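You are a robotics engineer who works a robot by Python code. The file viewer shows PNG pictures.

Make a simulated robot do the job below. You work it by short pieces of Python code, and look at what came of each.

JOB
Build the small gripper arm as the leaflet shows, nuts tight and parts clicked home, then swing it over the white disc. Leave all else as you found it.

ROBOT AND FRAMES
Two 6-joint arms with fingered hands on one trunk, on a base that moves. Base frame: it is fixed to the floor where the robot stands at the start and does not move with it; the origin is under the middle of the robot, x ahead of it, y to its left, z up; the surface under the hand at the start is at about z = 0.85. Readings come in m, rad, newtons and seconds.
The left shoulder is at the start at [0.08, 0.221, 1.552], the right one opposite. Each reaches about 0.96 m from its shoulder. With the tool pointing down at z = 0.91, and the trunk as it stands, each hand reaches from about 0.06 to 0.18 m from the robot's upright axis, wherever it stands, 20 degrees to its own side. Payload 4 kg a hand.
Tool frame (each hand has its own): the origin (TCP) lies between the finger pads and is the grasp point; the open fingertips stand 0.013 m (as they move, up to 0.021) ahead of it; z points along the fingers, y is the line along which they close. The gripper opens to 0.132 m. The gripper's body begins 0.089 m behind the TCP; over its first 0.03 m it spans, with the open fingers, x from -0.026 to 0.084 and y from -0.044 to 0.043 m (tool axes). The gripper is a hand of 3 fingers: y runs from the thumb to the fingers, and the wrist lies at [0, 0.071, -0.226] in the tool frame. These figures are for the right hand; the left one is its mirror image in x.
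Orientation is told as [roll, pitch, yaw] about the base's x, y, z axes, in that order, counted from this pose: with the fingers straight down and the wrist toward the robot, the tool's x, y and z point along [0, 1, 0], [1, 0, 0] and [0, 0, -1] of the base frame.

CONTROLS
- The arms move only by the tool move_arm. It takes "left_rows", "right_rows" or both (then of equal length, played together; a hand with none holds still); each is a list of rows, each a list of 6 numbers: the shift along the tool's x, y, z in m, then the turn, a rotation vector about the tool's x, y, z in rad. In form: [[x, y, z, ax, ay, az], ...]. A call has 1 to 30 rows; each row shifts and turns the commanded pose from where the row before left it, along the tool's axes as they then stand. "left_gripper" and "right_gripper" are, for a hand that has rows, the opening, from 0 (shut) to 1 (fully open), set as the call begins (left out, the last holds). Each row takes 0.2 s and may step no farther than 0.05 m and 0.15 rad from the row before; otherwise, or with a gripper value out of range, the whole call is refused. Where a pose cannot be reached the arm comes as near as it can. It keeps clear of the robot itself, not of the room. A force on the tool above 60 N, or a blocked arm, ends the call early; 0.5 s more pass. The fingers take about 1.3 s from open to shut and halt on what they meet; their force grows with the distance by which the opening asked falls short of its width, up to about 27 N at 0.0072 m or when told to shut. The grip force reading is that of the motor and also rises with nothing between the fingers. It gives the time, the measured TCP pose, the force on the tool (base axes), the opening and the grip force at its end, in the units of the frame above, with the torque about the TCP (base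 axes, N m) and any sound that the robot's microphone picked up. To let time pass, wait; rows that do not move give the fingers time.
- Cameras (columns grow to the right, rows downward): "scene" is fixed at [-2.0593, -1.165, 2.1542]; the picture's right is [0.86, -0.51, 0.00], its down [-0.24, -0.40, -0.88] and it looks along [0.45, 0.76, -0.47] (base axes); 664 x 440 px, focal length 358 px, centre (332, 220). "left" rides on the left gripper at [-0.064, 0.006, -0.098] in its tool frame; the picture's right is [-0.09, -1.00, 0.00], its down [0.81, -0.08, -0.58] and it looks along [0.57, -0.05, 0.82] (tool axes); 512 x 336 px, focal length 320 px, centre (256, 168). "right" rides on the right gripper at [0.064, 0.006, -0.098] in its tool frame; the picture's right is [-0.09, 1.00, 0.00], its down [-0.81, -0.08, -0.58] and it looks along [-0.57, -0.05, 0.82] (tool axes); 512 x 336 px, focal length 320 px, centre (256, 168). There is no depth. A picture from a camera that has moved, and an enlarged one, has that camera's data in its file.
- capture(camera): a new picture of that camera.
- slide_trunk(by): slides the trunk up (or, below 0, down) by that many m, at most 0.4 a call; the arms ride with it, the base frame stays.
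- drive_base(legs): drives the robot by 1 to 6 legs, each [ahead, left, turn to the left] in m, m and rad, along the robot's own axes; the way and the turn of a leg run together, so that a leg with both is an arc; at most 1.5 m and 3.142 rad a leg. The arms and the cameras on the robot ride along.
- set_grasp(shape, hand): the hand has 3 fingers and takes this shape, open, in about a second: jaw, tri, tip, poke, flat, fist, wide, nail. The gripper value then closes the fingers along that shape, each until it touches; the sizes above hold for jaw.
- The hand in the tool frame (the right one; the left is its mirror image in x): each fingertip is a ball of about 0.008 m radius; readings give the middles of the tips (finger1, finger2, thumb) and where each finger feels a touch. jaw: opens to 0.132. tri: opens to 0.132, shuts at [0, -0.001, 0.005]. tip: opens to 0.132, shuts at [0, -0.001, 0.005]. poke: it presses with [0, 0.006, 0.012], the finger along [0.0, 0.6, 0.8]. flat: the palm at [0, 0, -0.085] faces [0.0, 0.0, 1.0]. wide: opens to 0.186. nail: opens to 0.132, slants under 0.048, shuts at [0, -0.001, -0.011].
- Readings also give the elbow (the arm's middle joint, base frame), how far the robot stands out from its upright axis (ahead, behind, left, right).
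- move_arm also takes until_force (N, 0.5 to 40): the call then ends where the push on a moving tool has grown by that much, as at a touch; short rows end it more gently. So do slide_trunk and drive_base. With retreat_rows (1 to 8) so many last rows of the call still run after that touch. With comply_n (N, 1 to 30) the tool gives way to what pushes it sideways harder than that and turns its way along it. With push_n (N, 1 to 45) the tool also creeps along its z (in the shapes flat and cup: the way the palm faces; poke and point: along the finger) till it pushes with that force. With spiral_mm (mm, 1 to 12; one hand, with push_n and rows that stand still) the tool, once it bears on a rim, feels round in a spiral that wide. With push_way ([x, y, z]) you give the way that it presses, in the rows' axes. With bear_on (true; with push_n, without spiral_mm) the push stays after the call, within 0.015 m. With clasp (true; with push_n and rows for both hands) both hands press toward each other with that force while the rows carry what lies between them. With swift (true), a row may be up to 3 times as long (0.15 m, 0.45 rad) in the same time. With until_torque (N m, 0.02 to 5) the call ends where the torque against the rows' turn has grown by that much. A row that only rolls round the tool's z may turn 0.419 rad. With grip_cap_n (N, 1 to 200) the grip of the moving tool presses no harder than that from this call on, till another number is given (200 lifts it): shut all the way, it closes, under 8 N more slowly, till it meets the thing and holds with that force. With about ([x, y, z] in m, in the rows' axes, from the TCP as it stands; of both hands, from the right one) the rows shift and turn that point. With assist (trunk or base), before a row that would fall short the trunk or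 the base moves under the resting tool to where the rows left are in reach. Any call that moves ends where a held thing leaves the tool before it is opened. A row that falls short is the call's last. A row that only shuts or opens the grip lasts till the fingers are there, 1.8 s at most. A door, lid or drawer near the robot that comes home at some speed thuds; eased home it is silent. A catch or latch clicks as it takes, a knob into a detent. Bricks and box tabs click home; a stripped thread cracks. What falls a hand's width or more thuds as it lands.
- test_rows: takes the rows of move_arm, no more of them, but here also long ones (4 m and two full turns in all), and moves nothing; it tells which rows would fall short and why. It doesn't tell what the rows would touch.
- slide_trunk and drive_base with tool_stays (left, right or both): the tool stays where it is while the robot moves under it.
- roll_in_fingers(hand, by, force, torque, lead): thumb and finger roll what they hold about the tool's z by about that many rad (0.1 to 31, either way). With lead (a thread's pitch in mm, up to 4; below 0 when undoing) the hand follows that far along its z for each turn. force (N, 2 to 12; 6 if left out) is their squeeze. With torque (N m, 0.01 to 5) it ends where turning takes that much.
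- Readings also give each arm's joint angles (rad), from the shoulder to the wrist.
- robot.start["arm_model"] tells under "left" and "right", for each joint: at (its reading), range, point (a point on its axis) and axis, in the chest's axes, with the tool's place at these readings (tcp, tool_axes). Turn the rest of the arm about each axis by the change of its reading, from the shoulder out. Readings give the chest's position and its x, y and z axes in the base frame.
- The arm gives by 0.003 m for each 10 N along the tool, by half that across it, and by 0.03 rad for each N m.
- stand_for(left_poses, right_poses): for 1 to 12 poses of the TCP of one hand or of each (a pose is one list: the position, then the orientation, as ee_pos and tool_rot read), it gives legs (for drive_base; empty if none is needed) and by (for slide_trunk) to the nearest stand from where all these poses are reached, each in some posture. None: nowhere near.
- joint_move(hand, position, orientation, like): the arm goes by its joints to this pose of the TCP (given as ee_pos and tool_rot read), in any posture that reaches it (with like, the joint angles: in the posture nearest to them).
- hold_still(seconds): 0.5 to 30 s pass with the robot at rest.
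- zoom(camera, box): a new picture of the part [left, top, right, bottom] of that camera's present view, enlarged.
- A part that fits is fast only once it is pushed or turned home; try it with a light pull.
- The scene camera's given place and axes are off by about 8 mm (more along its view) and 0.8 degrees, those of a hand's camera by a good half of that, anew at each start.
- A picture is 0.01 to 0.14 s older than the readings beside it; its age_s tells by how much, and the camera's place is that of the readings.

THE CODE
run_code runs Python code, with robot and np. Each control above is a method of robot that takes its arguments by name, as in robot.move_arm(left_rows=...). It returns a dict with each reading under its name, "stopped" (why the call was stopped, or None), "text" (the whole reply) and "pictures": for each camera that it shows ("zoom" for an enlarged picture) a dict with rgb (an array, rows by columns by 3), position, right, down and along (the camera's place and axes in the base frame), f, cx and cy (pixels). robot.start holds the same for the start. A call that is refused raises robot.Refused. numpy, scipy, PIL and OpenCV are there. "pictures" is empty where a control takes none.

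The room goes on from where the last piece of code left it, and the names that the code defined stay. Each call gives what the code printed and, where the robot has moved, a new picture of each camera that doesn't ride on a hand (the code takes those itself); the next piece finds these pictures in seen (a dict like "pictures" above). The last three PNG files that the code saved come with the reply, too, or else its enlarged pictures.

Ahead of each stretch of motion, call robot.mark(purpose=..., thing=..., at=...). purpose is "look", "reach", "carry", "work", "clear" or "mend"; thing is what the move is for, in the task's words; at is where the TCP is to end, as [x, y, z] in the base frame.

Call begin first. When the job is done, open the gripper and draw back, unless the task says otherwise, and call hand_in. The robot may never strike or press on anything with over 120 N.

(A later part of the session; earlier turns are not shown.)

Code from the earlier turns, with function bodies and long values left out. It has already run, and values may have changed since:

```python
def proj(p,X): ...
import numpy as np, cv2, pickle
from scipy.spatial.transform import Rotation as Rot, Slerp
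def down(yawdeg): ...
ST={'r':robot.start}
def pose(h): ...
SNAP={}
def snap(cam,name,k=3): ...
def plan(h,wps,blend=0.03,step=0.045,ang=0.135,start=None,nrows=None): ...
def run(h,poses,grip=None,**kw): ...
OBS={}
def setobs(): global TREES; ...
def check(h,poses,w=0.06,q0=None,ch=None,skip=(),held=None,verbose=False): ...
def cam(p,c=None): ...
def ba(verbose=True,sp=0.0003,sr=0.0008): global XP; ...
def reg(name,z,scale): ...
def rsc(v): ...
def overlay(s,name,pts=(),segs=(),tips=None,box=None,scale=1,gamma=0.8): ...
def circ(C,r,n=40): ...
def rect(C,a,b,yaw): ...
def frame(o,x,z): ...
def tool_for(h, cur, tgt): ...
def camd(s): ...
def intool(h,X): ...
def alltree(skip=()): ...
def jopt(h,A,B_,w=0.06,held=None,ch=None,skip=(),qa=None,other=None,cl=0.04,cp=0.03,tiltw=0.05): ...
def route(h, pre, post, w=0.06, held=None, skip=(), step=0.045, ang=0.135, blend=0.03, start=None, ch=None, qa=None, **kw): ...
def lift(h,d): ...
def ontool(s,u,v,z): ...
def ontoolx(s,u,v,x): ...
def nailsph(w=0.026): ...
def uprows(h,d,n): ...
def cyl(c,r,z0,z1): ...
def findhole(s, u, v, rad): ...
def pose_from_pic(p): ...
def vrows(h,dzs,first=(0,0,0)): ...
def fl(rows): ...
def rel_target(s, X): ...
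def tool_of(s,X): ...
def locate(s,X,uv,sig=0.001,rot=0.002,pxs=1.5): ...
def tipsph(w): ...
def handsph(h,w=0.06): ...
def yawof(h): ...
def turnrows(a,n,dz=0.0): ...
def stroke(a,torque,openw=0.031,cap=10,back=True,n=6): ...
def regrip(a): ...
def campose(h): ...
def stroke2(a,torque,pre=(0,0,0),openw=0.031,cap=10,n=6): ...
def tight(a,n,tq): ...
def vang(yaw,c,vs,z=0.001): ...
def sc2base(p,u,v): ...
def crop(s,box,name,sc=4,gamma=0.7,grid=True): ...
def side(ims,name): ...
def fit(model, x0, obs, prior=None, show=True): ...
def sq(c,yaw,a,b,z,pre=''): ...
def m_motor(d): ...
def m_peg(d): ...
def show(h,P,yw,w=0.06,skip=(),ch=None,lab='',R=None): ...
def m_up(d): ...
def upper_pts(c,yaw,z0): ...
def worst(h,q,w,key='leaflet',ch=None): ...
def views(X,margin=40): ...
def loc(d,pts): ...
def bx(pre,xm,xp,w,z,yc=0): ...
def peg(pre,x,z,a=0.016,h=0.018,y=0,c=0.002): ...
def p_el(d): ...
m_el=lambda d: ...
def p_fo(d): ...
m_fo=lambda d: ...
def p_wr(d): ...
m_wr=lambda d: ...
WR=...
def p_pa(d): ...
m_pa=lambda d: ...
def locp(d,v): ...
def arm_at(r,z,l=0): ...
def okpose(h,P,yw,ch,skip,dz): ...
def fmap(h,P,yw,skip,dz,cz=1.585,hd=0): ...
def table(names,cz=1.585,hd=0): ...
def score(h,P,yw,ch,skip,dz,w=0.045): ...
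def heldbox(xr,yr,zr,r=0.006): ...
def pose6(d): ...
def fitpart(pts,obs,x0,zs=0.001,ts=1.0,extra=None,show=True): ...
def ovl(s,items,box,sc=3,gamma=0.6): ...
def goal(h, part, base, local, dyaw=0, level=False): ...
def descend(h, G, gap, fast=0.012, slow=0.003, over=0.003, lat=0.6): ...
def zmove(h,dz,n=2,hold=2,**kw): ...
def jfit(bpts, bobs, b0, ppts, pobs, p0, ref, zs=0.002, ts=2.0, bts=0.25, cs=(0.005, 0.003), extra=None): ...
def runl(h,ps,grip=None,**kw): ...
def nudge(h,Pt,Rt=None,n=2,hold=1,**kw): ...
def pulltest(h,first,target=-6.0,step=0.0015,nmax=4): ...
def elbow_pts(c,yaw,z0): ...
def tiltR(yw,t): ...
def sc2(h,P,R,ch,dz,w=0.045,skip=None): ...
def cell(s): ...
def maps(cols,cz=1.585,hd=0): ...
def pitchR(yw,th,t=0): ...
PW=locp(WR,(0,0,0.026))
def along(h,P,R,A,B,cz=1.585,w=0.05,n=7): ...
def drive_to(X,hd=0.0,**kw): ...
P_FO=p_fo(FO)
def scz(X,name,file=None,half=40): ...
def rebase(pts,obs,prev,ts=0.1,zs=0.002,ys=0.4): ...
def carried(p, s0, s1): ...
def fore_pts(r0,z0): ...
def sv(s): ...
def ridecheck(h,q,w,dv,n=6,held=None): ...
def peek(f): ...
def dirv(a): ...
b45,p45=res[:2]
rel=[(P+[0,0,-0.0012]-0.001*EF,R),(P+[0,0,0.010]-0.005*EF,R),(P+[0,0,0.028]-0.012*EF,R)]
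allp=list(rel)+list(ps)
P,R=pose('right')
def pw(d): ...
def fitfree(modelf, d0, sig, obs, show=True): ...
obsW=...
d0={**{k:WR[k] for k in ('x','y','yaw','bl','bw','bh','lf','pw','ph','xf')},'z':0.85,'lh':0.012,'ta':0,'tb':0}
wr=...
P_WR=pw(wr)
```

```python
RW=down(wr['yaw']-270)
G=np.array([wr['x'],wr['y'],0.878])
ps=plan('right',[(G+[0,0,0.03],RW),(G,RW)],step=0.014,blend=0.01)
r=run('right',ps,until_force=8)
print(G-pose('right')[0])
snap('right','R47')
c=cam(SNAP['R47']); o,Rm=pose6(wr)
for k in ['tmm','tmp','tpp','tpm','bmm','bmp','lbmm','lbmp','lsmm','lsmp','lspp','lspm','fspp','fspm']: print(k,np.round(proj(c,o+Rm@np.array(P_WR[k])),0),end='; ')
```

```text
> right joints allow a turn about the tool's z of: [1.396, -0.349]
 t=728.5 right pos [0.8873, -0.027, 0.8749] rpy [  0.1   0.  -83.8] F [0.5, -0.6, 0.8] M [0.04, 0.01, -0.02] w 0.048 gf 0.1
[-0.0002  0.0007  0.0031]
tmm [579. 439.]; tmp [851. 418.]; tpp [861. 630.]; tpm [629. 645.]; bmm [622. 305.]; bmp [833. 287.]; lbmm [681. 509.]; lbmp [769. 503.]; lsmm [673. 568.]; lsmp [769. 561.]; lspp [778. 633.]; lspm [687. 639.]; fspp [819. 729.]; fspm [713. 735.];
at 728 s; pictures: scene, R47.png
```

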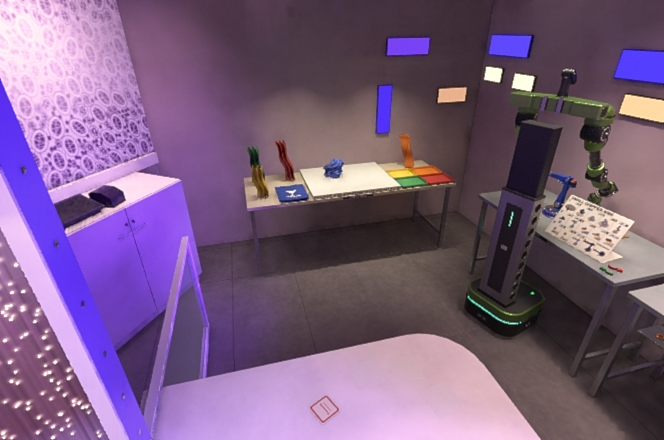

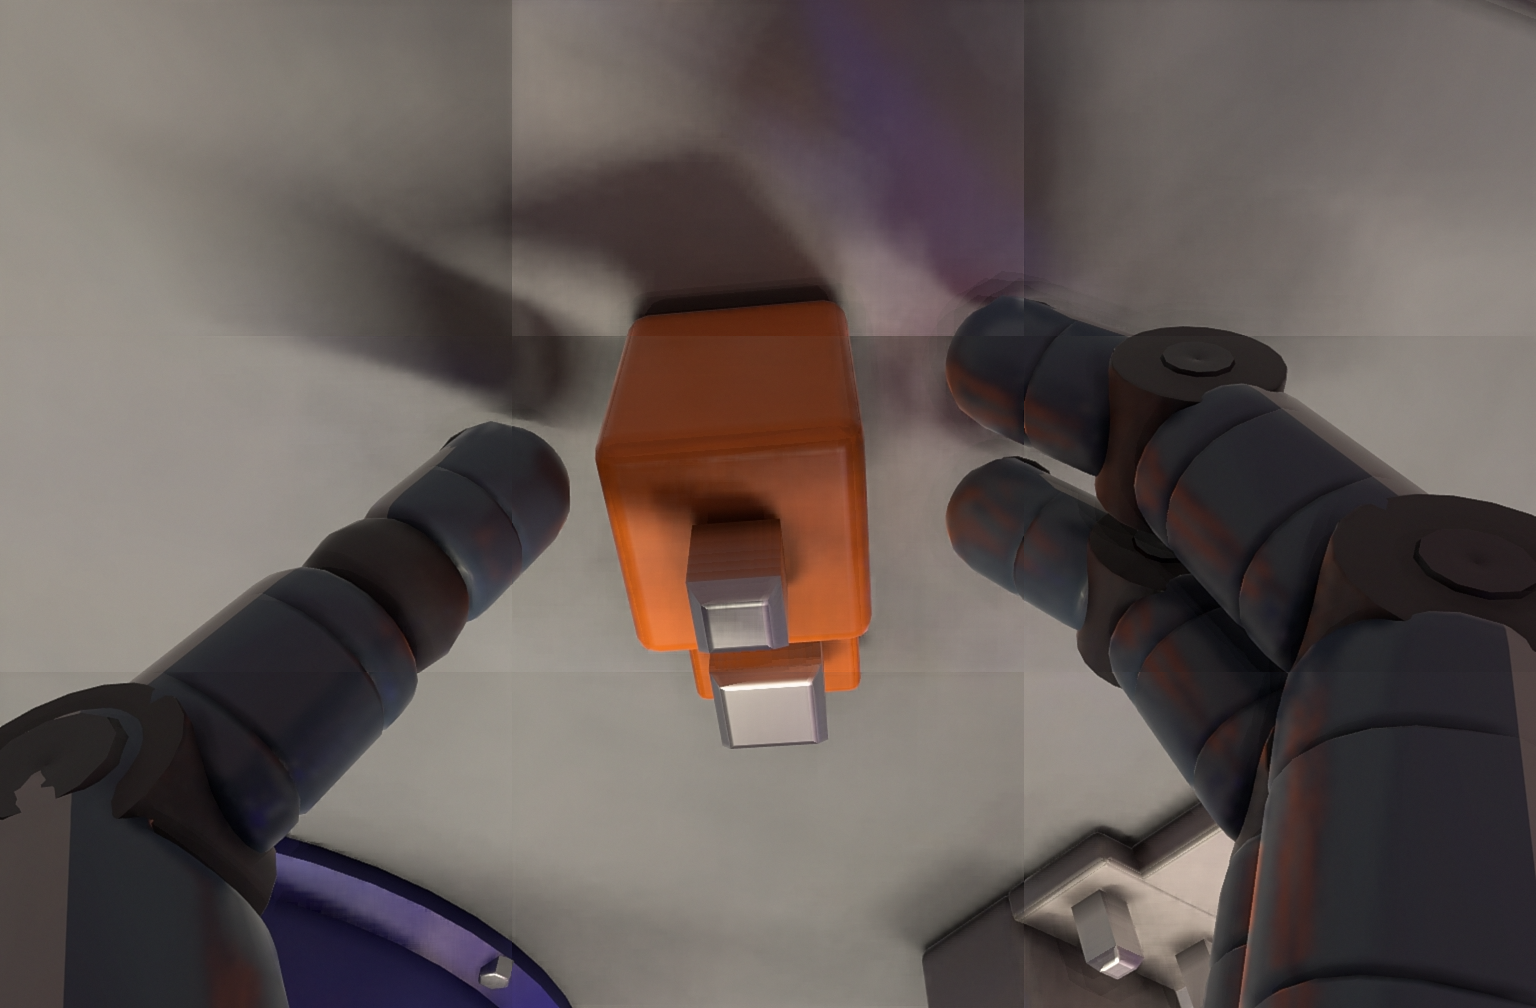

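```python
obs=[('R47',k,u,v) for k,u,v in [('tmm',594,452),('tmp',864,431),('tpp',872,638),('tpm',642,654),('bmm',634,317),('bmp',843,299),('lbmm',693,524),('lbmp',780,518),('lsmm',686,582),('lsmp',781,575),('lspp',789,644),('lspm',699,650),('fspp',827,738),('fspm',722,745)]]
wr2=fitpart(P_WR,obs,{k:wr[k] for k in ('x','y','z','yaw','ta','tb')},ts=0.2)
P,R=pose('right')
e=np.array([wr2['x'],wr2['y'],P[2]])-P; print(e)
Pt=P+0.8*e+[0,0,0.001]
r=run('right',[(Pt,R)]*4,grip=0.0)
snap('right','R48')
```

```text
{'ta': '-0.14(0.12)', 'tb': '0.11(0.11)', 'x': '0.8853(0.0002)', 'y': '-0.0277(0.0001)', 'z': '0.8496(0.0002)', 'yaw': '186.00(0.12)'}
  res [1.  2.2 3.1 2.1 1.2 0.4 2.1 2.5 1.3 0.9 0.6 0.3 0.7 1.4]
[-0.002  -0.0007  0.    ]
  > right joints allow a turn about the tool's z of: [1.396, -0.349]
 t=729.8 right pos [0.8872, -0.0274, 0.8767] rpy [  0.1   0.  -83.8] F [0.1, 0.3, -0.3] M [-0.02, 0.01, -0.02] w 0.0247 gf 27.5
    {'right_mean force': [0.16, -0.14, 0.32], 'right_touch': [[0.0124, 0.0154, 0.005], [-0.0111, 0.0151, 0.0052], [0.0003, -0.0148, 0.0032]]}
at 730 s; pictures: scene, R48.png
```

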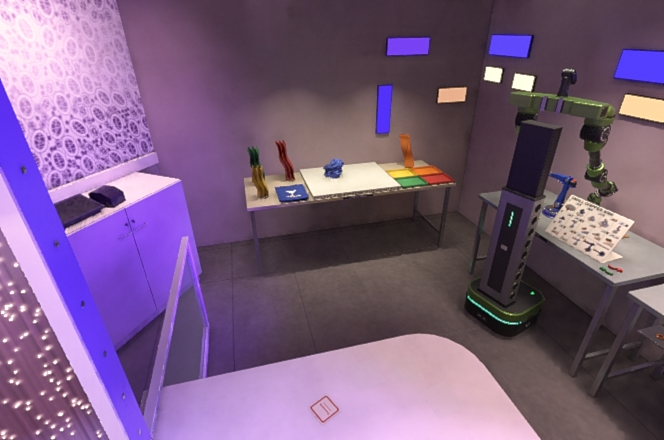

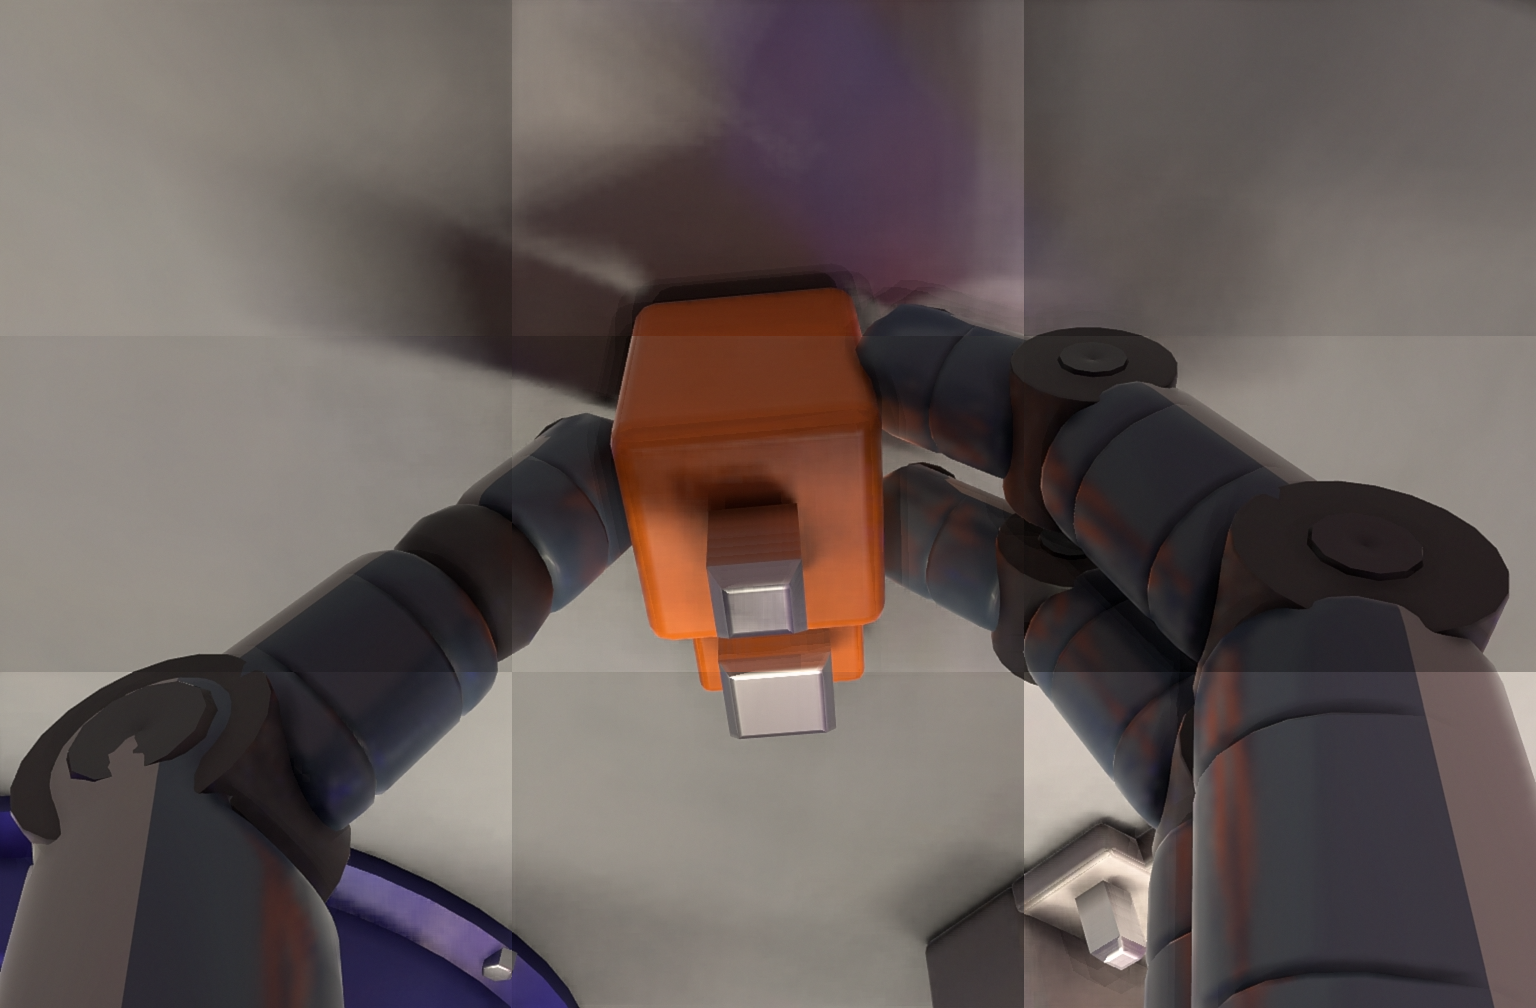

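```python
obs=[('R48',k,u,v) for k,u,v in [('tmm',609,438),('tmp',880,416),('tpp',885,622),('tpm',655,642),('bmm',640,303),('bmp',851,286),('lbmm',709,510),('lbmp',797,503),('lsmm',707,566),('lsmp',801,559),('lspp',806,629),('lspm',717,635),('fspp',835,728),('fspm',731,735)]]
wr3=fitpart(P_WR,obs,dict(wr2),ts=1.5)
o,Rm=pose6(b45)
fo_=o+Rm@np.array([0.0289,0,0.0113])
fob=dict(x=fo_[0],y=fo_[1],z=fo_[2],yaw=b45['yaw'],ta=0,tb=0); print(fob)
c=cam(SNAP['R44']); o,Rm=pose6(fob)
for k in ['fsmm','fsmp','ftpp','ftpm','epp','epm','tpp','tpm']: print(k,np.round(proj(c,o+Rm@np.array(P_FO[k])),0),end='; ')
G,RG=goal('right',wr3,fob,(0.1346,0,0.011),level=True); print(G,RG)
OBS.pop('wrist',None); setobs()
held=heldbox((-0.053,0.015),(-0.015,0.015),(-0.02,0.027))
P,R=pose('right')
pre=[(P+[0,0,0.02],R),(P+[0,0,0.04],R)]
post=[(G+[0.012,-0.004,0.056],RG),(G+[0,0,0.052],RG)]
ps=route('right',pre,post,w=0.03,held=held,ang=0.145)
q=check('right',ps,w=0.03,held=held,verbose=True)
```

```text
{'ta': '1.20(0.14)', 'tb': '0.15(0.16)', 'x': '0.8866(0.0002)', 'y': '-0.0272(0.0001)', 'z': '0.8509(0.0002)', 'yaw': '185.48(0.12)'}
  res [0.7 0.2 4.5 2.6 1.6 0.4 2.3 2.2 1.3 0.7 1.2 1.  2.2 1.5]
{'x': np.float64(0.6980839627808307), 'y': np.float64(0.12623666788585958), 'z': np.float64(1.1153788878402022), 'yaw': np.float64(75.12256347771292), 'ta': 0, 'tb': 0}
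fsmm [806. 855.]; fsmp [858. 852.]; ftpp [854. 879.]; ftpm [815. 881.]; epp [879. 828.]; epm [781. 834.]; tpp [883. 755.]; tpm [756. 762.]; [0.7328 0.2557 1.1522] [[-0.244  -0.9695 -0.0211]
 [-0.9698  0.244   0.0029]
 [ 0.0023  0.0212 -0.9998]]
0 [ 0.887  -0.0262  0.9035] [ 0.01  0.43  0.    0.87  0.7  -1.44  1.31] m0.57 c0.031 wall e0.0000
1 [ 0.8853 -0.0146  0.9145] [-0.02  0.45  0.    0.88  0.67 -1.53  1.25] m0.48 c0.033 wall e0.0000
2 [ 0.8838 -0.0033  0.9134] [-0.05  0.49  0.    0.82  0.63 -1.57  1.15] m0.43 c0.030 wall e0.0000
3 [0.8829 0.0075 0.9134] [-0.09  0.52  0.    0.77  0.59 -1.61  1.05] m0.39 c0.029 wall e0.0000
4 [0.8824 0.0178 0.9144] [-0.12  0.55  0.    0.72  0.54 -1.65  0.94] m0.36 c0.029 wall e0.0000
5 [0.8824 0.0278 0.9161] [-0.15  0.58  0.    0.68  0.49 -1.69  0.84] m0.32 c0.029 wall e0.0000
6 [0.8828 0.0376 0.9186] [-0.17  0.6   0.    0.65  0.44 -1.72  0.73] m0.29 c0.031 wall e0.0000
7 [0.8837 0.0474 0.9217] [-0.2   0.62  0.    0.62  0.38 -1.74  0.63] m0.26 c0.033 wall e0.0000
8 [0.8848 0.0571 0.9254] [-0.23  0.64  0.    0.59  0.32 -1.77  0.52] m0.24 c0.036 wall e0.0000
9 [0.8863 0.0668 0.9297] [-0.26  0.66  0.    0.58  0.26 -1.79  0.41] m0.22 c0.040 wall e0.0000
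10 [0.8879 0.0766 0.9346] [-0.29  0.68  0.    0.57  0.19 -1.81  0.29] m0.20 c0.044 wall e0.0000
11 [0.8896 0.0866 0.9399] [-0.31  0.69  0.    0.56  0.13 -1.82  0.18] m0.19 c0.047 smotor2 e0.0000
12 [0.8913 0.0966 0.9459] [-0.34  0.7   0.    0.57  0.06 -1.83  0.07] m0.17 c0.048 elbow e0.0000
13 [0.8929 0.1067 0.9525] [-0.37  0.71  0.    0.57 -0.01 -1.84 -0.05] m0.16 c0.046 elbow e0.0000
14 [0.8944 0.1169 0.9597] [-0.39  0.71  0.    0.59 -0.08 -1.85 -0.17] m0.16 c0.043 elbow e0.0000
15 [0.8957 0.1272 0.9676] [-0.42  0.71  0.    0.61 -0.15 -1.86 -0.29] m0.15 c0.041 elbow e0.0000
16 [0.8965 0.1375 0.9764] [-0.44  0.71  0.    0.63 -0.22 -1.86 -0.41] m0.15 c0.040 elbow e0.0000
17 [0.8969 0.1478 0.986 ] [-0.47  0.71  0.    0.67 -0.28 -1.86 -0.53] m0.14 c0.039 elbow e0.0000
18 [0.8967 0.1581 0.9966] [-0.5   0.71  0.    0.71 -0.35 -1.87 -0.66] m0.14 c0.039 elbow e0.0000
19 [0.8956 0.1684 1.0082] [-0.52  0.7   0.    0.75 -0.42 -1.87 -0.78] m0.14 c0.040 elbow e0.0000
20 [0.8935 0.1786 1.0211] [-0.55  0.69  0.    0.81 -0.48 -1.86 -0.92] m0.14 c0.041 elbow e0.0000
21 [0.89   0.1887 1.0353] [-0.58  0.68  0.    0.87 -0.54 -1.86 -1.05] m0.15 c0.043 elbow e0.0000
22 [0.8849 0.1987 1.051 ] [-0.61  0.66  0.    0.95 -0.59 -1.86 -1.19] m0.15 c0.045 elbow e0.0000
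23 [0.8776 0.2084 1.0682] [-0.64  0.64  0.    1.03 -0.64 -1.85 -1.33] m0.15 c0.049 elbow e0.0000
24 [0.8678 0.2177 1.0867] [-0.67  0.61  0.    1.12 -0.68 -1.85 -1.48] m0.16 c0.054 elbow e0.0000
25 [0.8549 0.2264 1.1065] [-0.71  0.58  0.    1.23 -0.7  -1.85 -1.62] m0.16 c0.061 elbow e0.0000
26 [0.8388 0.2342 1.127 ] [-0.74  0.55  0.    1.34 -0.72 -1.85 -1.77] m0.16 c0.048 fore e0.0000
27 [0.8196 0.2408 1.1478] [-0.77  0.52  0.    1.46 -0.72 -1.85 -1.91] m0.16 c0.035 fore e0.0000
28 [0.7975 0.246  1.1681] [-0.81  0.48  0.    1.58 -0.71 -1.85 -2.05] m0.16 c0.028 fore e0.0000
29 [0.7734 0.2494 1.1875] [-0.84  0.45  0.    1.71 -0.68 -1.85 -2.18] m0.16 c0.023 fore e0.0000
30 [0.7496 0.2519 1.2024] [-0.87  0.41  0.    1.81 -0.65 -1.86 -2.28] m0.15 c0.031 fore e0.0000
31 [0.7328 0.2557 1.2042] [-0.9   0.39  0.    1.85 -0.65 -1.87 -2.29] m0.14 c0.032 fore e0.0000
right: 32 rows, ikerr 0.0000, margin 0.14 @31, clear 0.023 fore @29, dq 0.18
at 730 s; pictures: none, as the robot has not moved
```

```python
robot.mark(purpose='carry',thing='wrist',at=[float(v) for v in G])
r=run('right',[(P+[0,0,0.012],R),(P+[0,0,0.035],R)])
P,R=pose('right')
ps=route('right',[(P+[0,0,0.002],R)],post,w=0.03,held=held,ang=0.1485)
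q=check('right',ps,w=0.03,held=held)
r=runl('right',ps)
snap('right','R49')
```

```text
> right joints allow a turn about the tool's z of: [1.396, -0.873]
 t=730.9 right pos [0.8865, -0.028, 0.9111] rpy [  0.1   0.  -83.8] F [0.3, -0.3, 0.4] M [-0.01, -0.01, 0.01] w 0.0249 gf 26.5
    {'right_touch': [[0.0119, 0.0159, 0.0047], [-0.0115, 0.0158, 0.0052], [-0.0003, -0.0142, 0.0027]]}
right: 31 rows, ikerr 0.0000, margin 0.14 @30, clear 0.023 fore @28, dq 0.15
  > right joints allow a turn about the tool's z of: [0.349, -1.396]
 t=737.1 right pos [0.8551, 0.2276, 1.1085] rpy [ -0.1  -0.9 122.6] F [0.1, -0.1, 0.8] M [-0.02, 0.02, 0.01] w 0.0253 gf 27.1
    {'right_touch': [[0.0121, 0.0143, 0.0045], [-0.0108, 0.0153, 0.004], [0.0008, -0.0149, 0.0033]]}
  > right joints allow a turn about the tool's z of: [0.349, -0.873]
 t=739.1 right pos [0.7331, 0.2545, 1.1996] rpy [  0.2  -1.4 166.2] F [0.0, 0.0, -0.8] M [0.0, 0.0, 0.0] w 0.0253 gf 26.8
    {'right_touch': [[0.0117, 0.0154, 0.0057], [-0.0111, 0.0149, 0.0045], [-0.0002, -0.0148, 0.0047]]}
at 739 s; pictures: scene, R49.png
```

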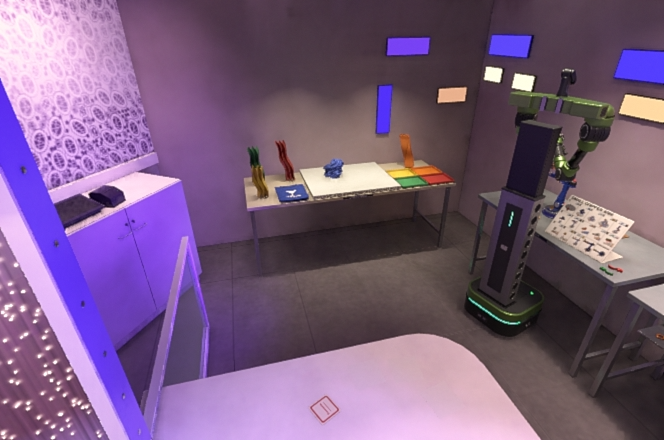

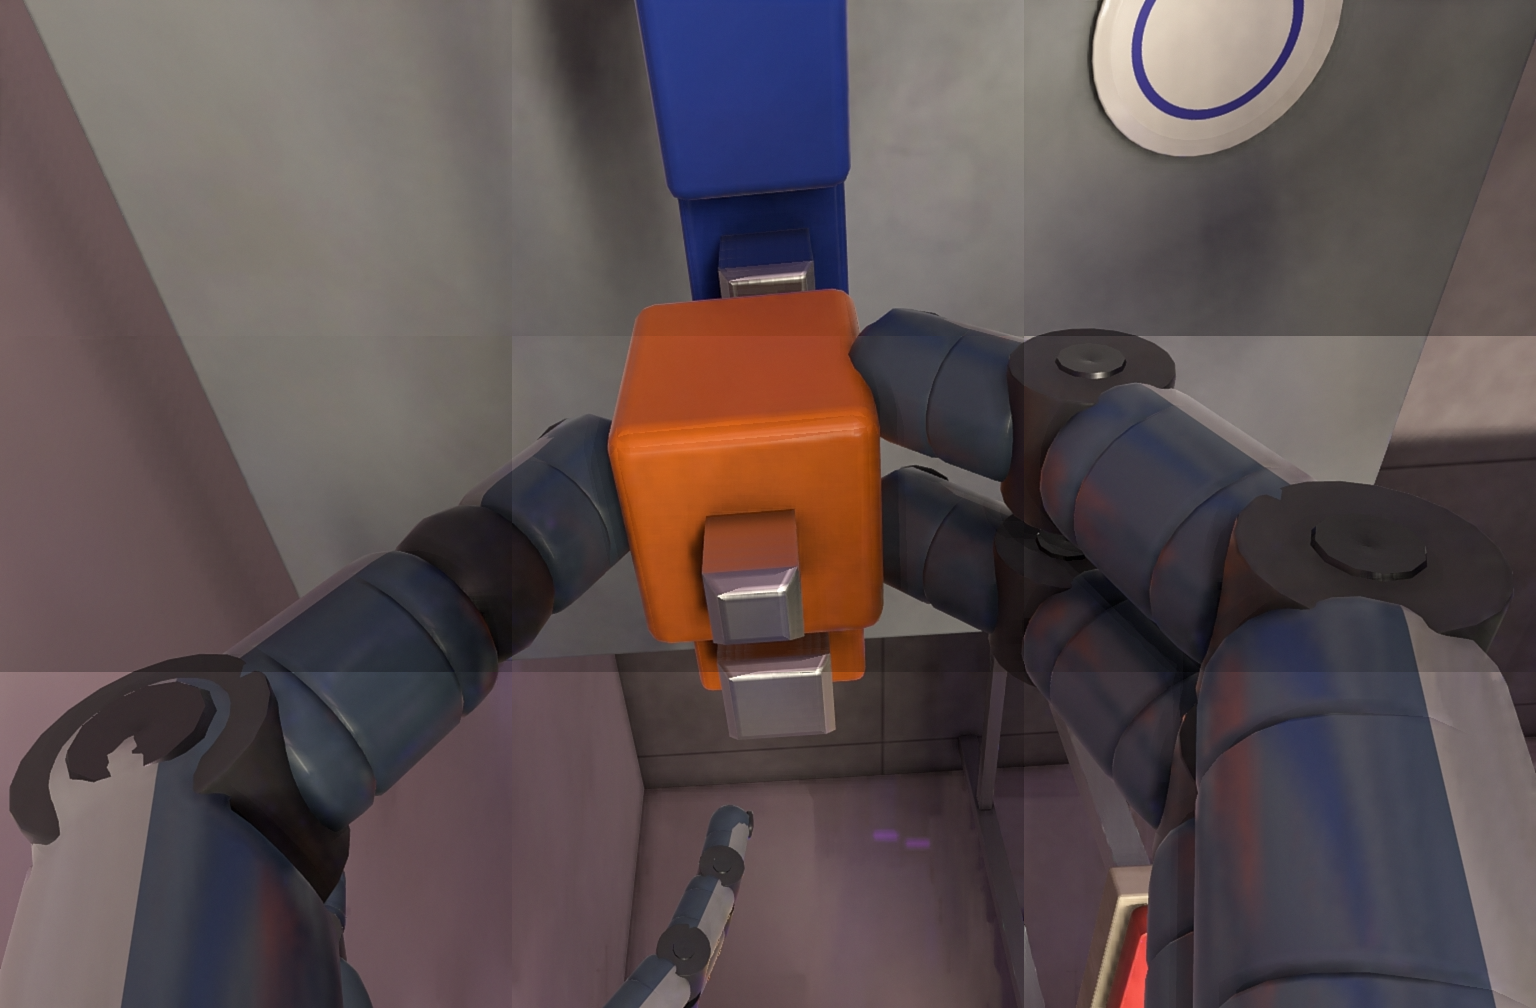

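```python
crop('R49',(620,130,900,350),'a.png',sc=4,gamma=0.55)
crop('R49',(590,390,910,760),'b.png',sc=3,gamma=0.7)
c=cam(SNAP['R49']); o,Rm=pose6(fob)
for k in ['epp','epm','fbmm','fbmp','fsmm','fsmp','ftmm','ftmp']: print(k,np.round(proj(c,o+Rm@np.array(P_FO[k])),0),end='; ')
```

```text
epp [846. 190.]; epm [665. 206.]; fbmm [717. 240.]; fbmp [804. 232.]; fsmm [714. 273.]; fsmp [809. 265.]; ftmm [727. 288.]; ftmp [799. 282.];
at 739 s; pictures: a.png, b.png
```

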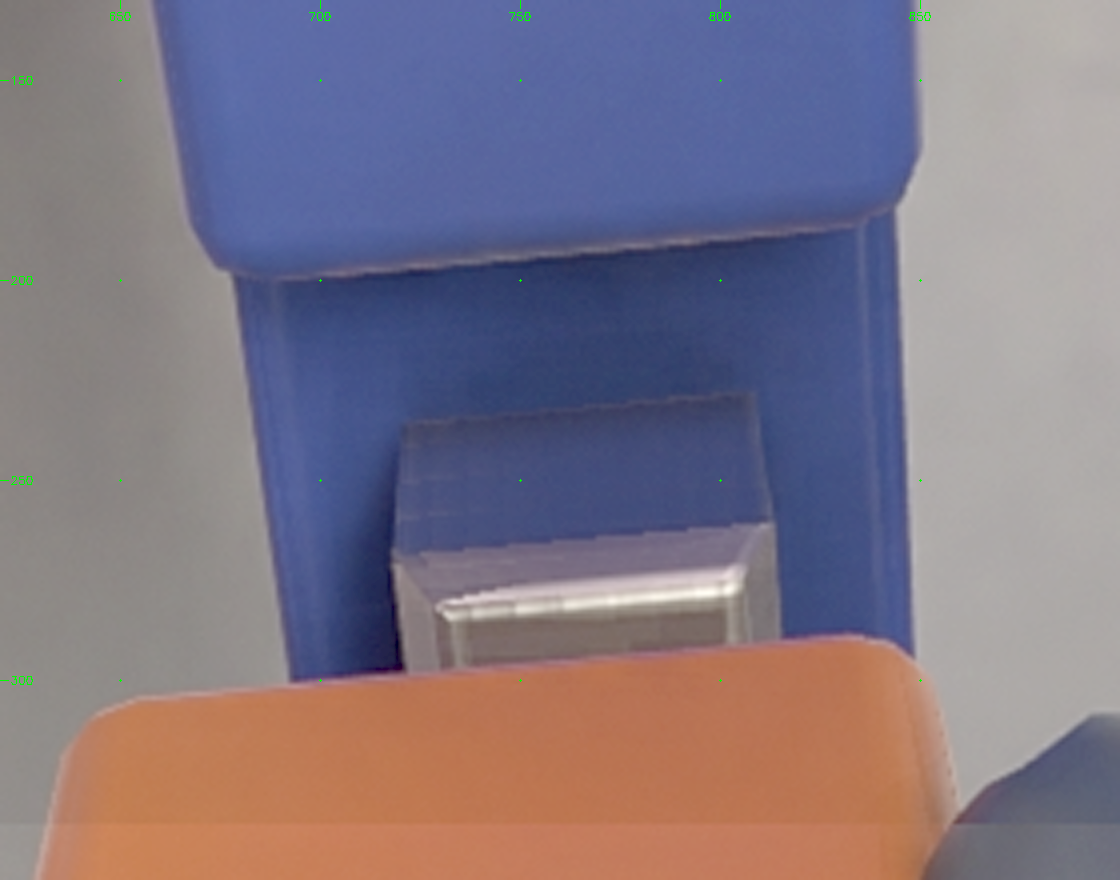

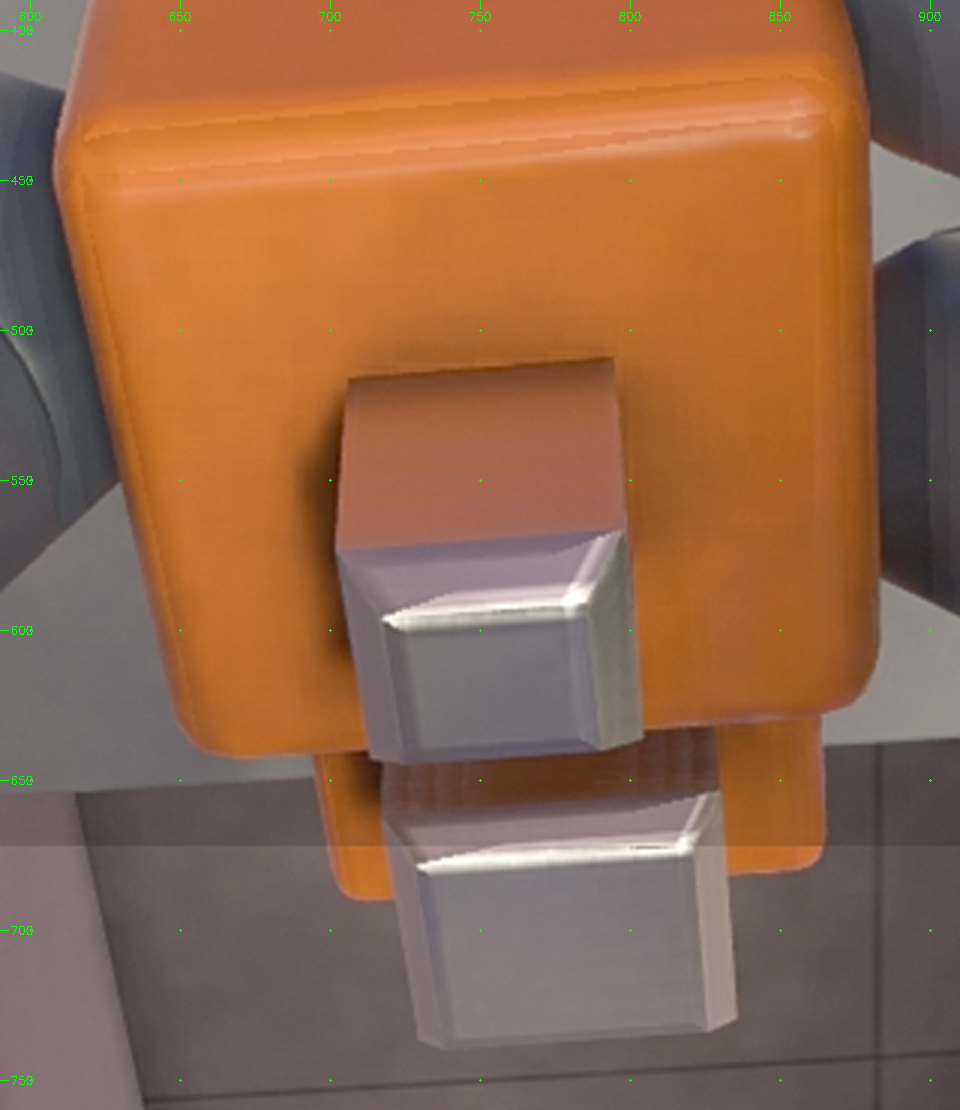

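```python
bobs=[('R49',k,u,v) for k,u,v in [('epp',851,184),('epm',670,202),('fbmm',721,236),('fbmp',808.5,228),('fsmm',718,269),('fsmp',813,260.5),('ftmm',731,283),('ftmp',804,276.5)]]
pobs=[('R49',k,u,v) for k,u,v in [('tmm',605,444),('tmp',879,422),('tpp',883,627),('tpm',653,646),('bmm',639,305),('bmp',850,287),('lbmm',706,516),('lbmp',794.5,509),('lsmm',702.5,573),('lsmp',798.5,566),('lspp',804,636),('lspm',713.5,642.5),('fspp',835.5,729.5),('fspm',729.5,736.5),('fsmm',717.5,662),('fsmp',830,654),('ppp',865,681),('ppm',704,691)]]
p0=carried(wr3,'R48','R49')
res=jfit(P_FO,bobs,fob,P_WR,pobs,p0,'R49')
b49,p49=res[:2]
G,RG=goal('right',p49,b49,(0.1346,0,0.011),level=True)
print(G,G-pose('right')[0],Rot.from_matrix(RG@pose('right')[1].T).as_rotvec(degrees=True))
```

```text
base {'x': 0.698, 'y': 0.1256, 'z': 1.1151, 'yaw': 75.5199, 'ta': 0.0499, 'tb': -0.0028} [0.7 0.8 0.4 0.4 0.7 0.8 1.  1. ]
part {'x': 0.7342, 'y': 0.2543, 'z': 1.174, 'yaw': 75.5257, 'ta': -0.4142, 'tb': 0.72} [0.6 0.8 4.7 3.2 1.1 1.3 2.6 2.4 0.5 0.2 0.7 0.4 0.7 0.8 1.4 1.4 0.1 1.3]
part in base frame [ 0.1337 -0.0028  0.0587] +- [0.0007 0.0004 0.0009] cam corr [] {}
[0.7302 0.2559 1.1519] [-0.0029  0.0014 -0.0477] [ 0.4142 -0.72   -0.0059]
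at 739 s; pictures: none, as the robot has not moved
```

```python
p1,p2=descend('right',(G+[0.0007,0,0],RG),0.024)
r=run('right',p1,until_force=6)
print(G-pose('right')[0])
snap('right','R50')
c=cam(SNAP['R50']); o,Rm=pose6(b49)
for k in ['epp','epm','fbmm','fbmp']: print(k,np.round(proj(c,o+Rm@np.array(P_FO[k])),0),end='; ')
crop('R50',(600,130,900,350),'a.png',sc=4,gamma=0.55)
```

```text
> right joints allow a turn about the tool's z of: [0.349, -0.873]
 t=740.6 right pos [0.7308, 0.256, 1.1779] rpy [ -0.3  -1.  166.1] F [0.0, 0.2, -0.1] M [0.01, 0.02, 0.0] w 0.0253 gf 26.8
    {'right_touch': [[0.0115, 0.015, 0.0046], [-0.0109, 0.0151, 0.0051], [-0.0001, -0.0144, 0.004]]}
[-0.0006 -0.0001 -0.026 ]
epp [844. 233.]; epm [639. 251.]; fbmm [700. 283.]; fbmp [798. 274.];
at 741 s; pictures: scene, R50.png, a.png
```

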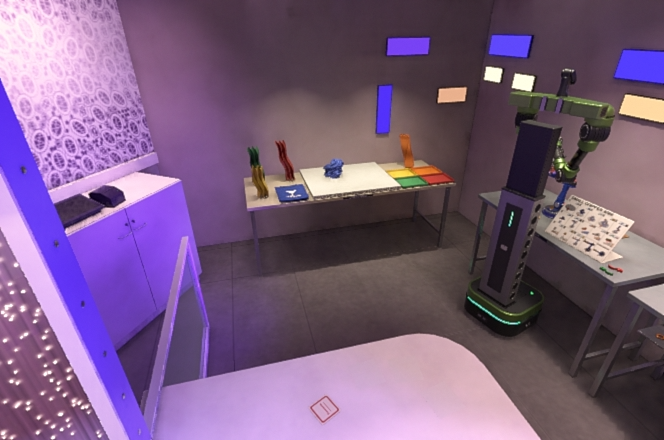

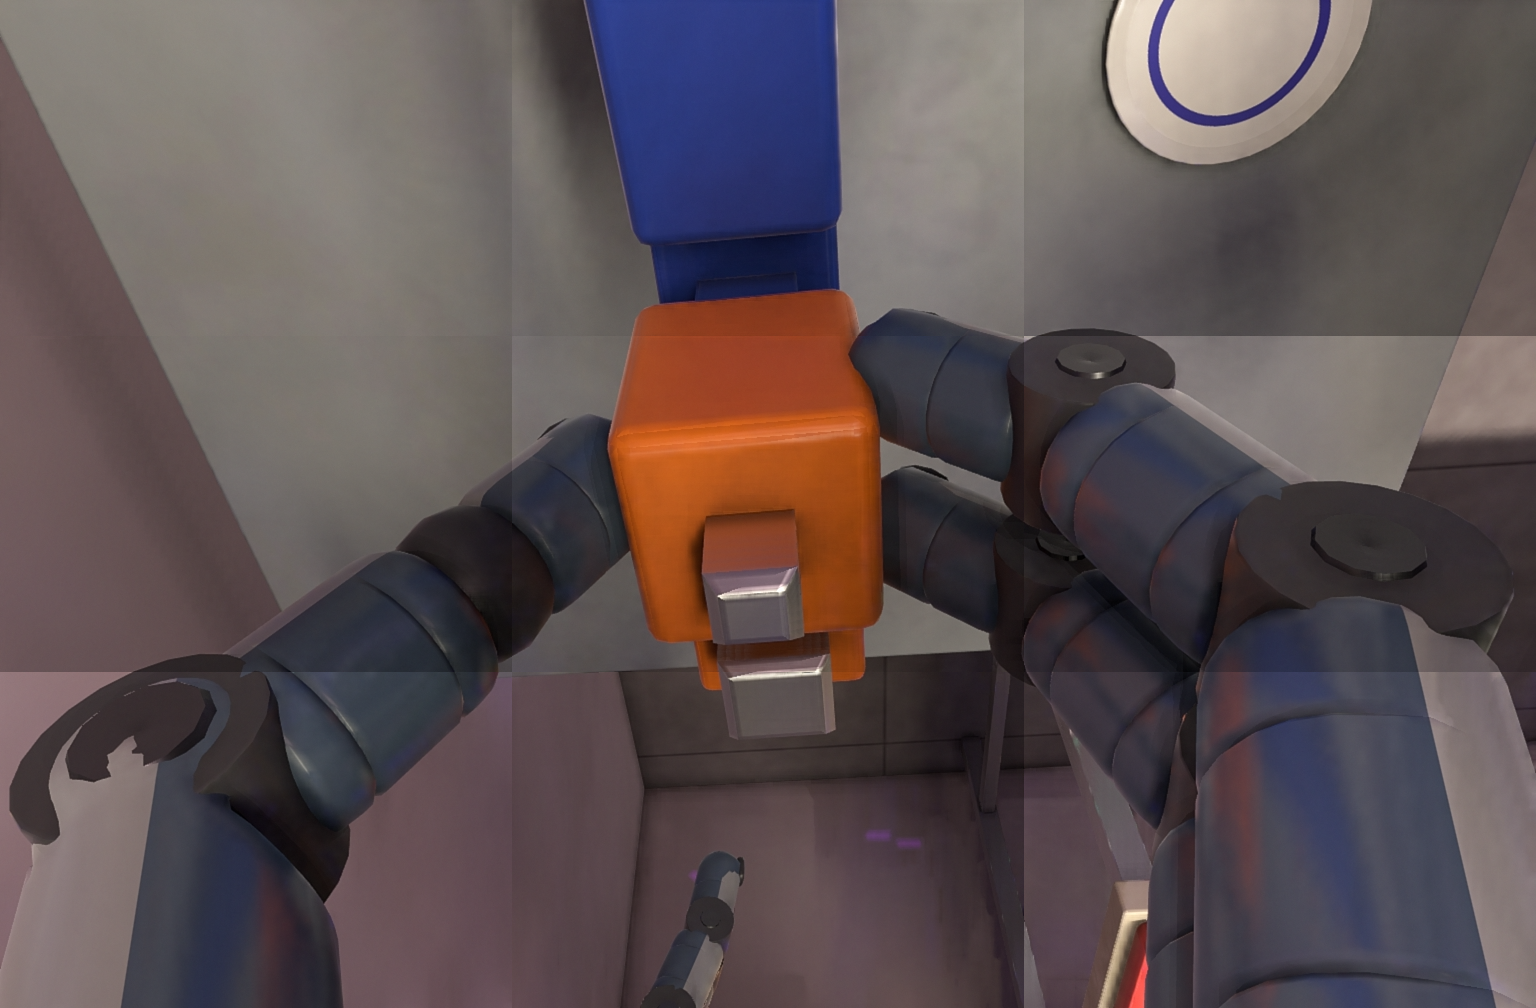

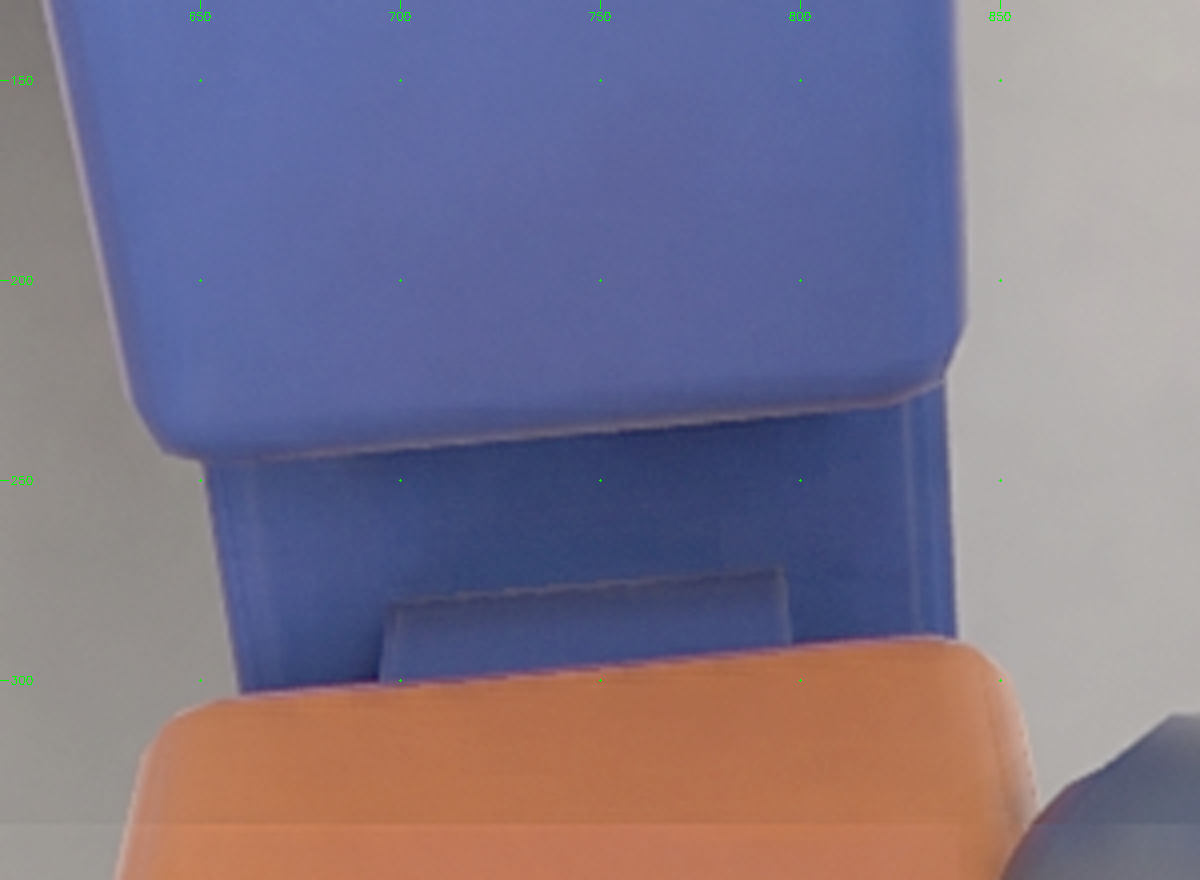

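```python
P,R=pose('right')
robot.mark(purpose='work',thing='wrist',at=[float(v) for v in G])
n=9; e2=np.array([-0.0003,-0.0003])
ps=[(np.r_[P[:2]+e2,P[2]+(G[2]-0.004-P[2])*(i+1)/n],R) for i in range(n)]
r=run('right',ps,until_force=7)
print(G)
```

```text
STOPPED: stopped in row 9 (right hand): the force on the tool changed by as much as was asked; the commanded pose now lies on the row's line, as far along as the tool got
  > right joints allow a turn about the tool's z of: [0.524, -0.873]
  > heard: snap
  > stopped in row 9 (right hand): the force on the tool changed by as much as was asked; the commanded pose now lies on the row's line, as far along as the tool got
 t=743.4 right pos [0.7302, 0.2556, 1.1536] rpy [ -0.6  -0.6 166.1] F [0.0, -0.2, 1.7] M [0.0, -0.07, -0.02] w 0.0255 gf 27.0
    {'right_touch': [[0.0124, 0.0144, 0.0038], [-0.0112, 0.0139, 0.0046], [-0.0009, -0.0162, 0.0036]]}
[0.7302 0.2559 1.1519]
at 743 s; pictures: scene
```

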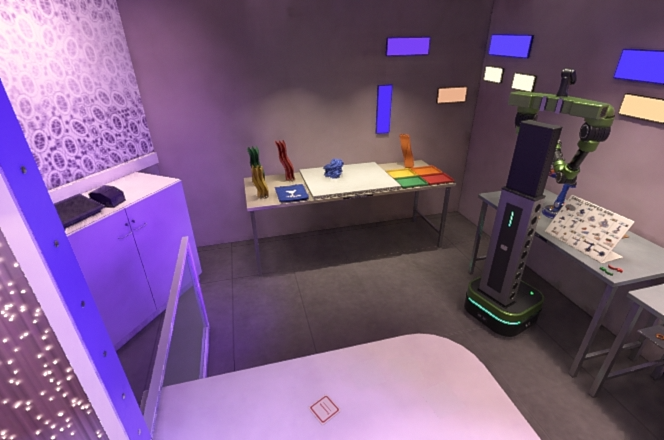

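```python
r=zmove('right',0.0022,n=1,hold=3)
snap('right','R51')
```

```text
> right joints allow a turn about the tool's z of: [0.349, -0.873]
 t=744.2 right pos [0.7304, 0.2565, 1.1548] rpy [ -0.6  -0.6 166.1] F [0.1, -0.4, -1.5] M [-0.04, -0.04, 0.0] w 0.0255 gf 26.8
    {'right_mean force': [0.83, 0.24, -1.43], 'right_touch': [[0.0121, 0.0142, 0.0037], [-0.0109, 0.0139, 0.0054], [-0.0003, -0.0158, 0.0042]]}
at 744 s; pictures: scene, R51.png
```

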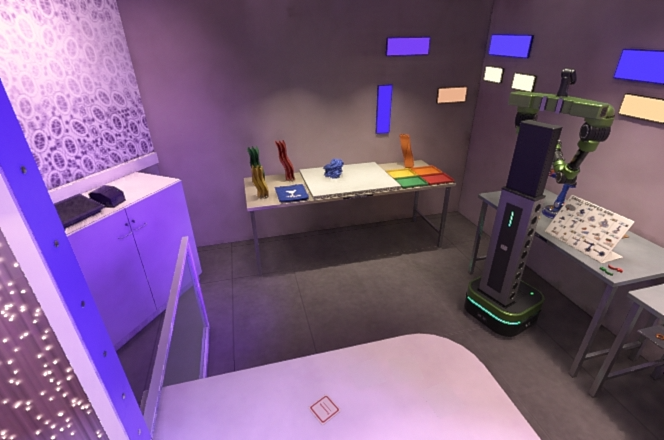

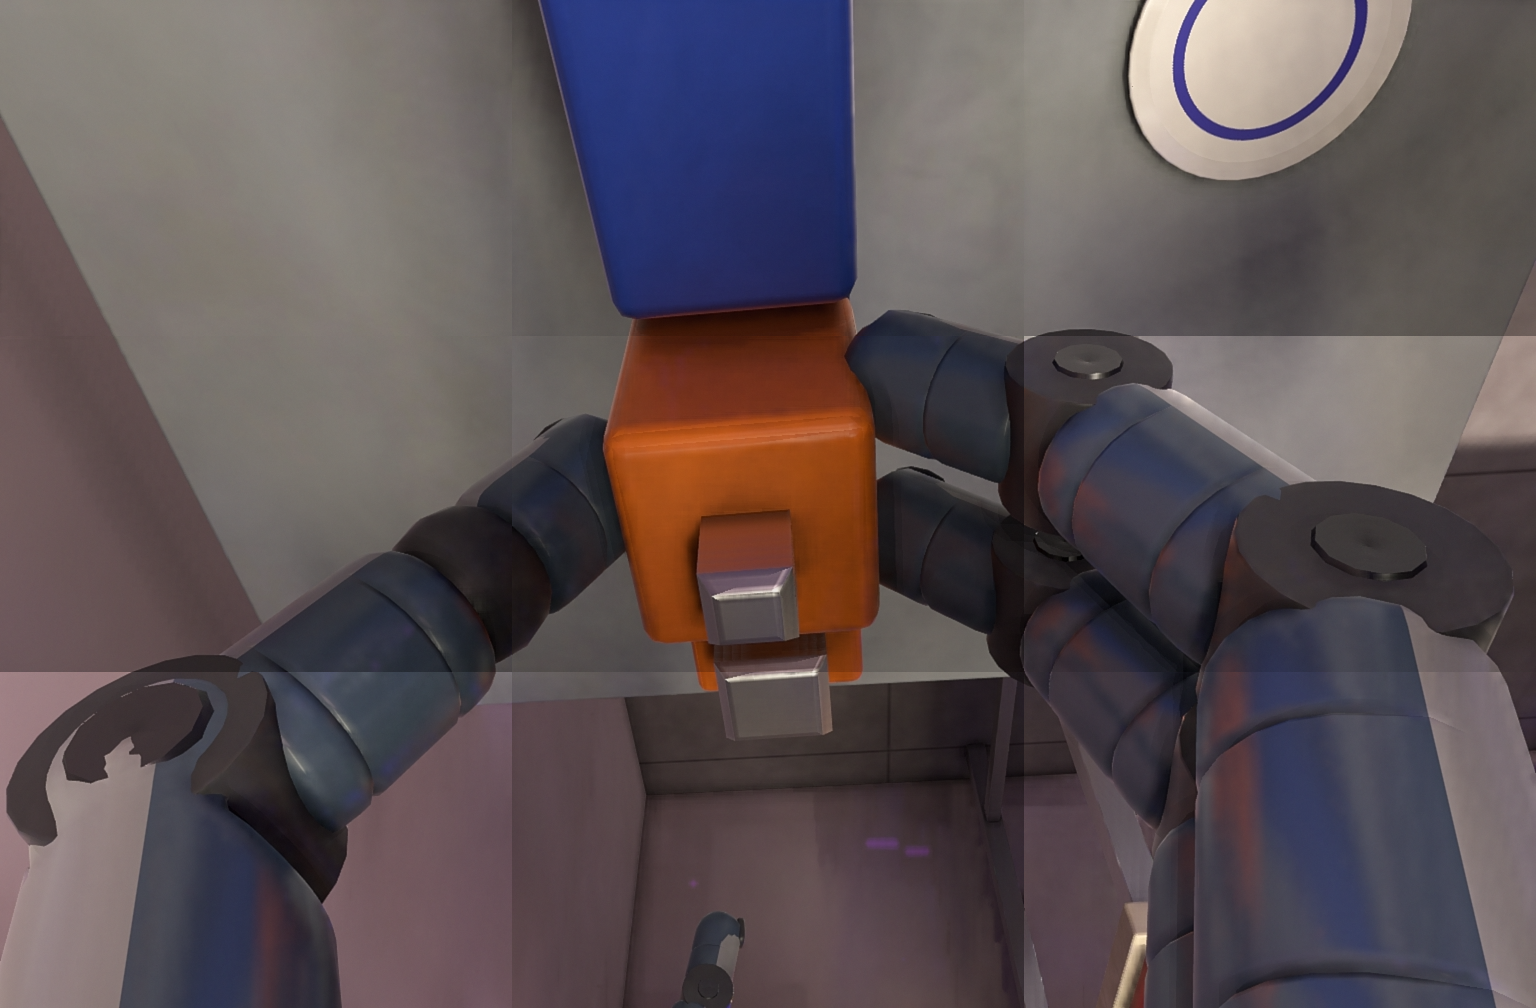

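```python
bobs51=[('R51','epp',858,298),('R51','epm',616,321)]
pobs51=[('R51',k,u-4,v+0.5) for _,k,u,v in pobs if k[0]!='b']
bobs50=[('R50','epp',842,230),('R50','epm',636,248),('R50','fbmm',698,281),('R50','fbmp',795.5,272)]
res=jfit(P_FO,bobs+bobs50+bobs51,b49,P_WR,pobs51,carried(p49,'R49','R51'),'R51')
b51,p51=res[:2]
r=zmove('right',0.0013,n=1,hold=3)
```

```text
base {'x': 0.6971, 'y': 0.1257, 'z': 1.1166, 'yaw': 75.7616, 'ta': 0.1255, 'tb': -0.0953} [0.7 0.8 0.3 0.3 0.8 0.9 1.1 0.9 0.3 0.5 0.4 0.7 0.8 0.9]
part {'x': 0.7305, 'y': 0.2564, 'z': 1.1285, 'yaw': 75.4625, 'ta': 0.0994, 'tb': -0.191} [1.  1.2 4.8 3.1 2.5 2.2 0.4 0.3 0.5 0.3 0.6 0.8 1.3 1.3 0.2 1.4]
part in base frame [ 0.1349 -0.0002  0.0115] +- [0.0005 0.0004 0.0008] cam corr [[-0.6 -0.2  2.1 -1.4  0.3  1.7]
 [-0.3  1.1  2.2 -1.3  0.9  1.1]] {}
  > right joints allow a turn about the tool's z of: [0.349, -0.873]
 t=745.1 right pos [0.7302, 0.2565, 1.1553] rpy [ -0.6  -0.6 166.1] F [1.8, 0.1, -6.3] M [0.02, -0.08, 0.02] w 0.0253 gf 27.0
    {'right_mean force': [1.42, -0.12, -5.13], 'right_touch': [[0.0119, 0.0141, 0.0038], [-0.0108, 0.0139, 0.0055], [-0.0006, -0.016, 0.0042]]}
at 745 s; pictures: scene
```

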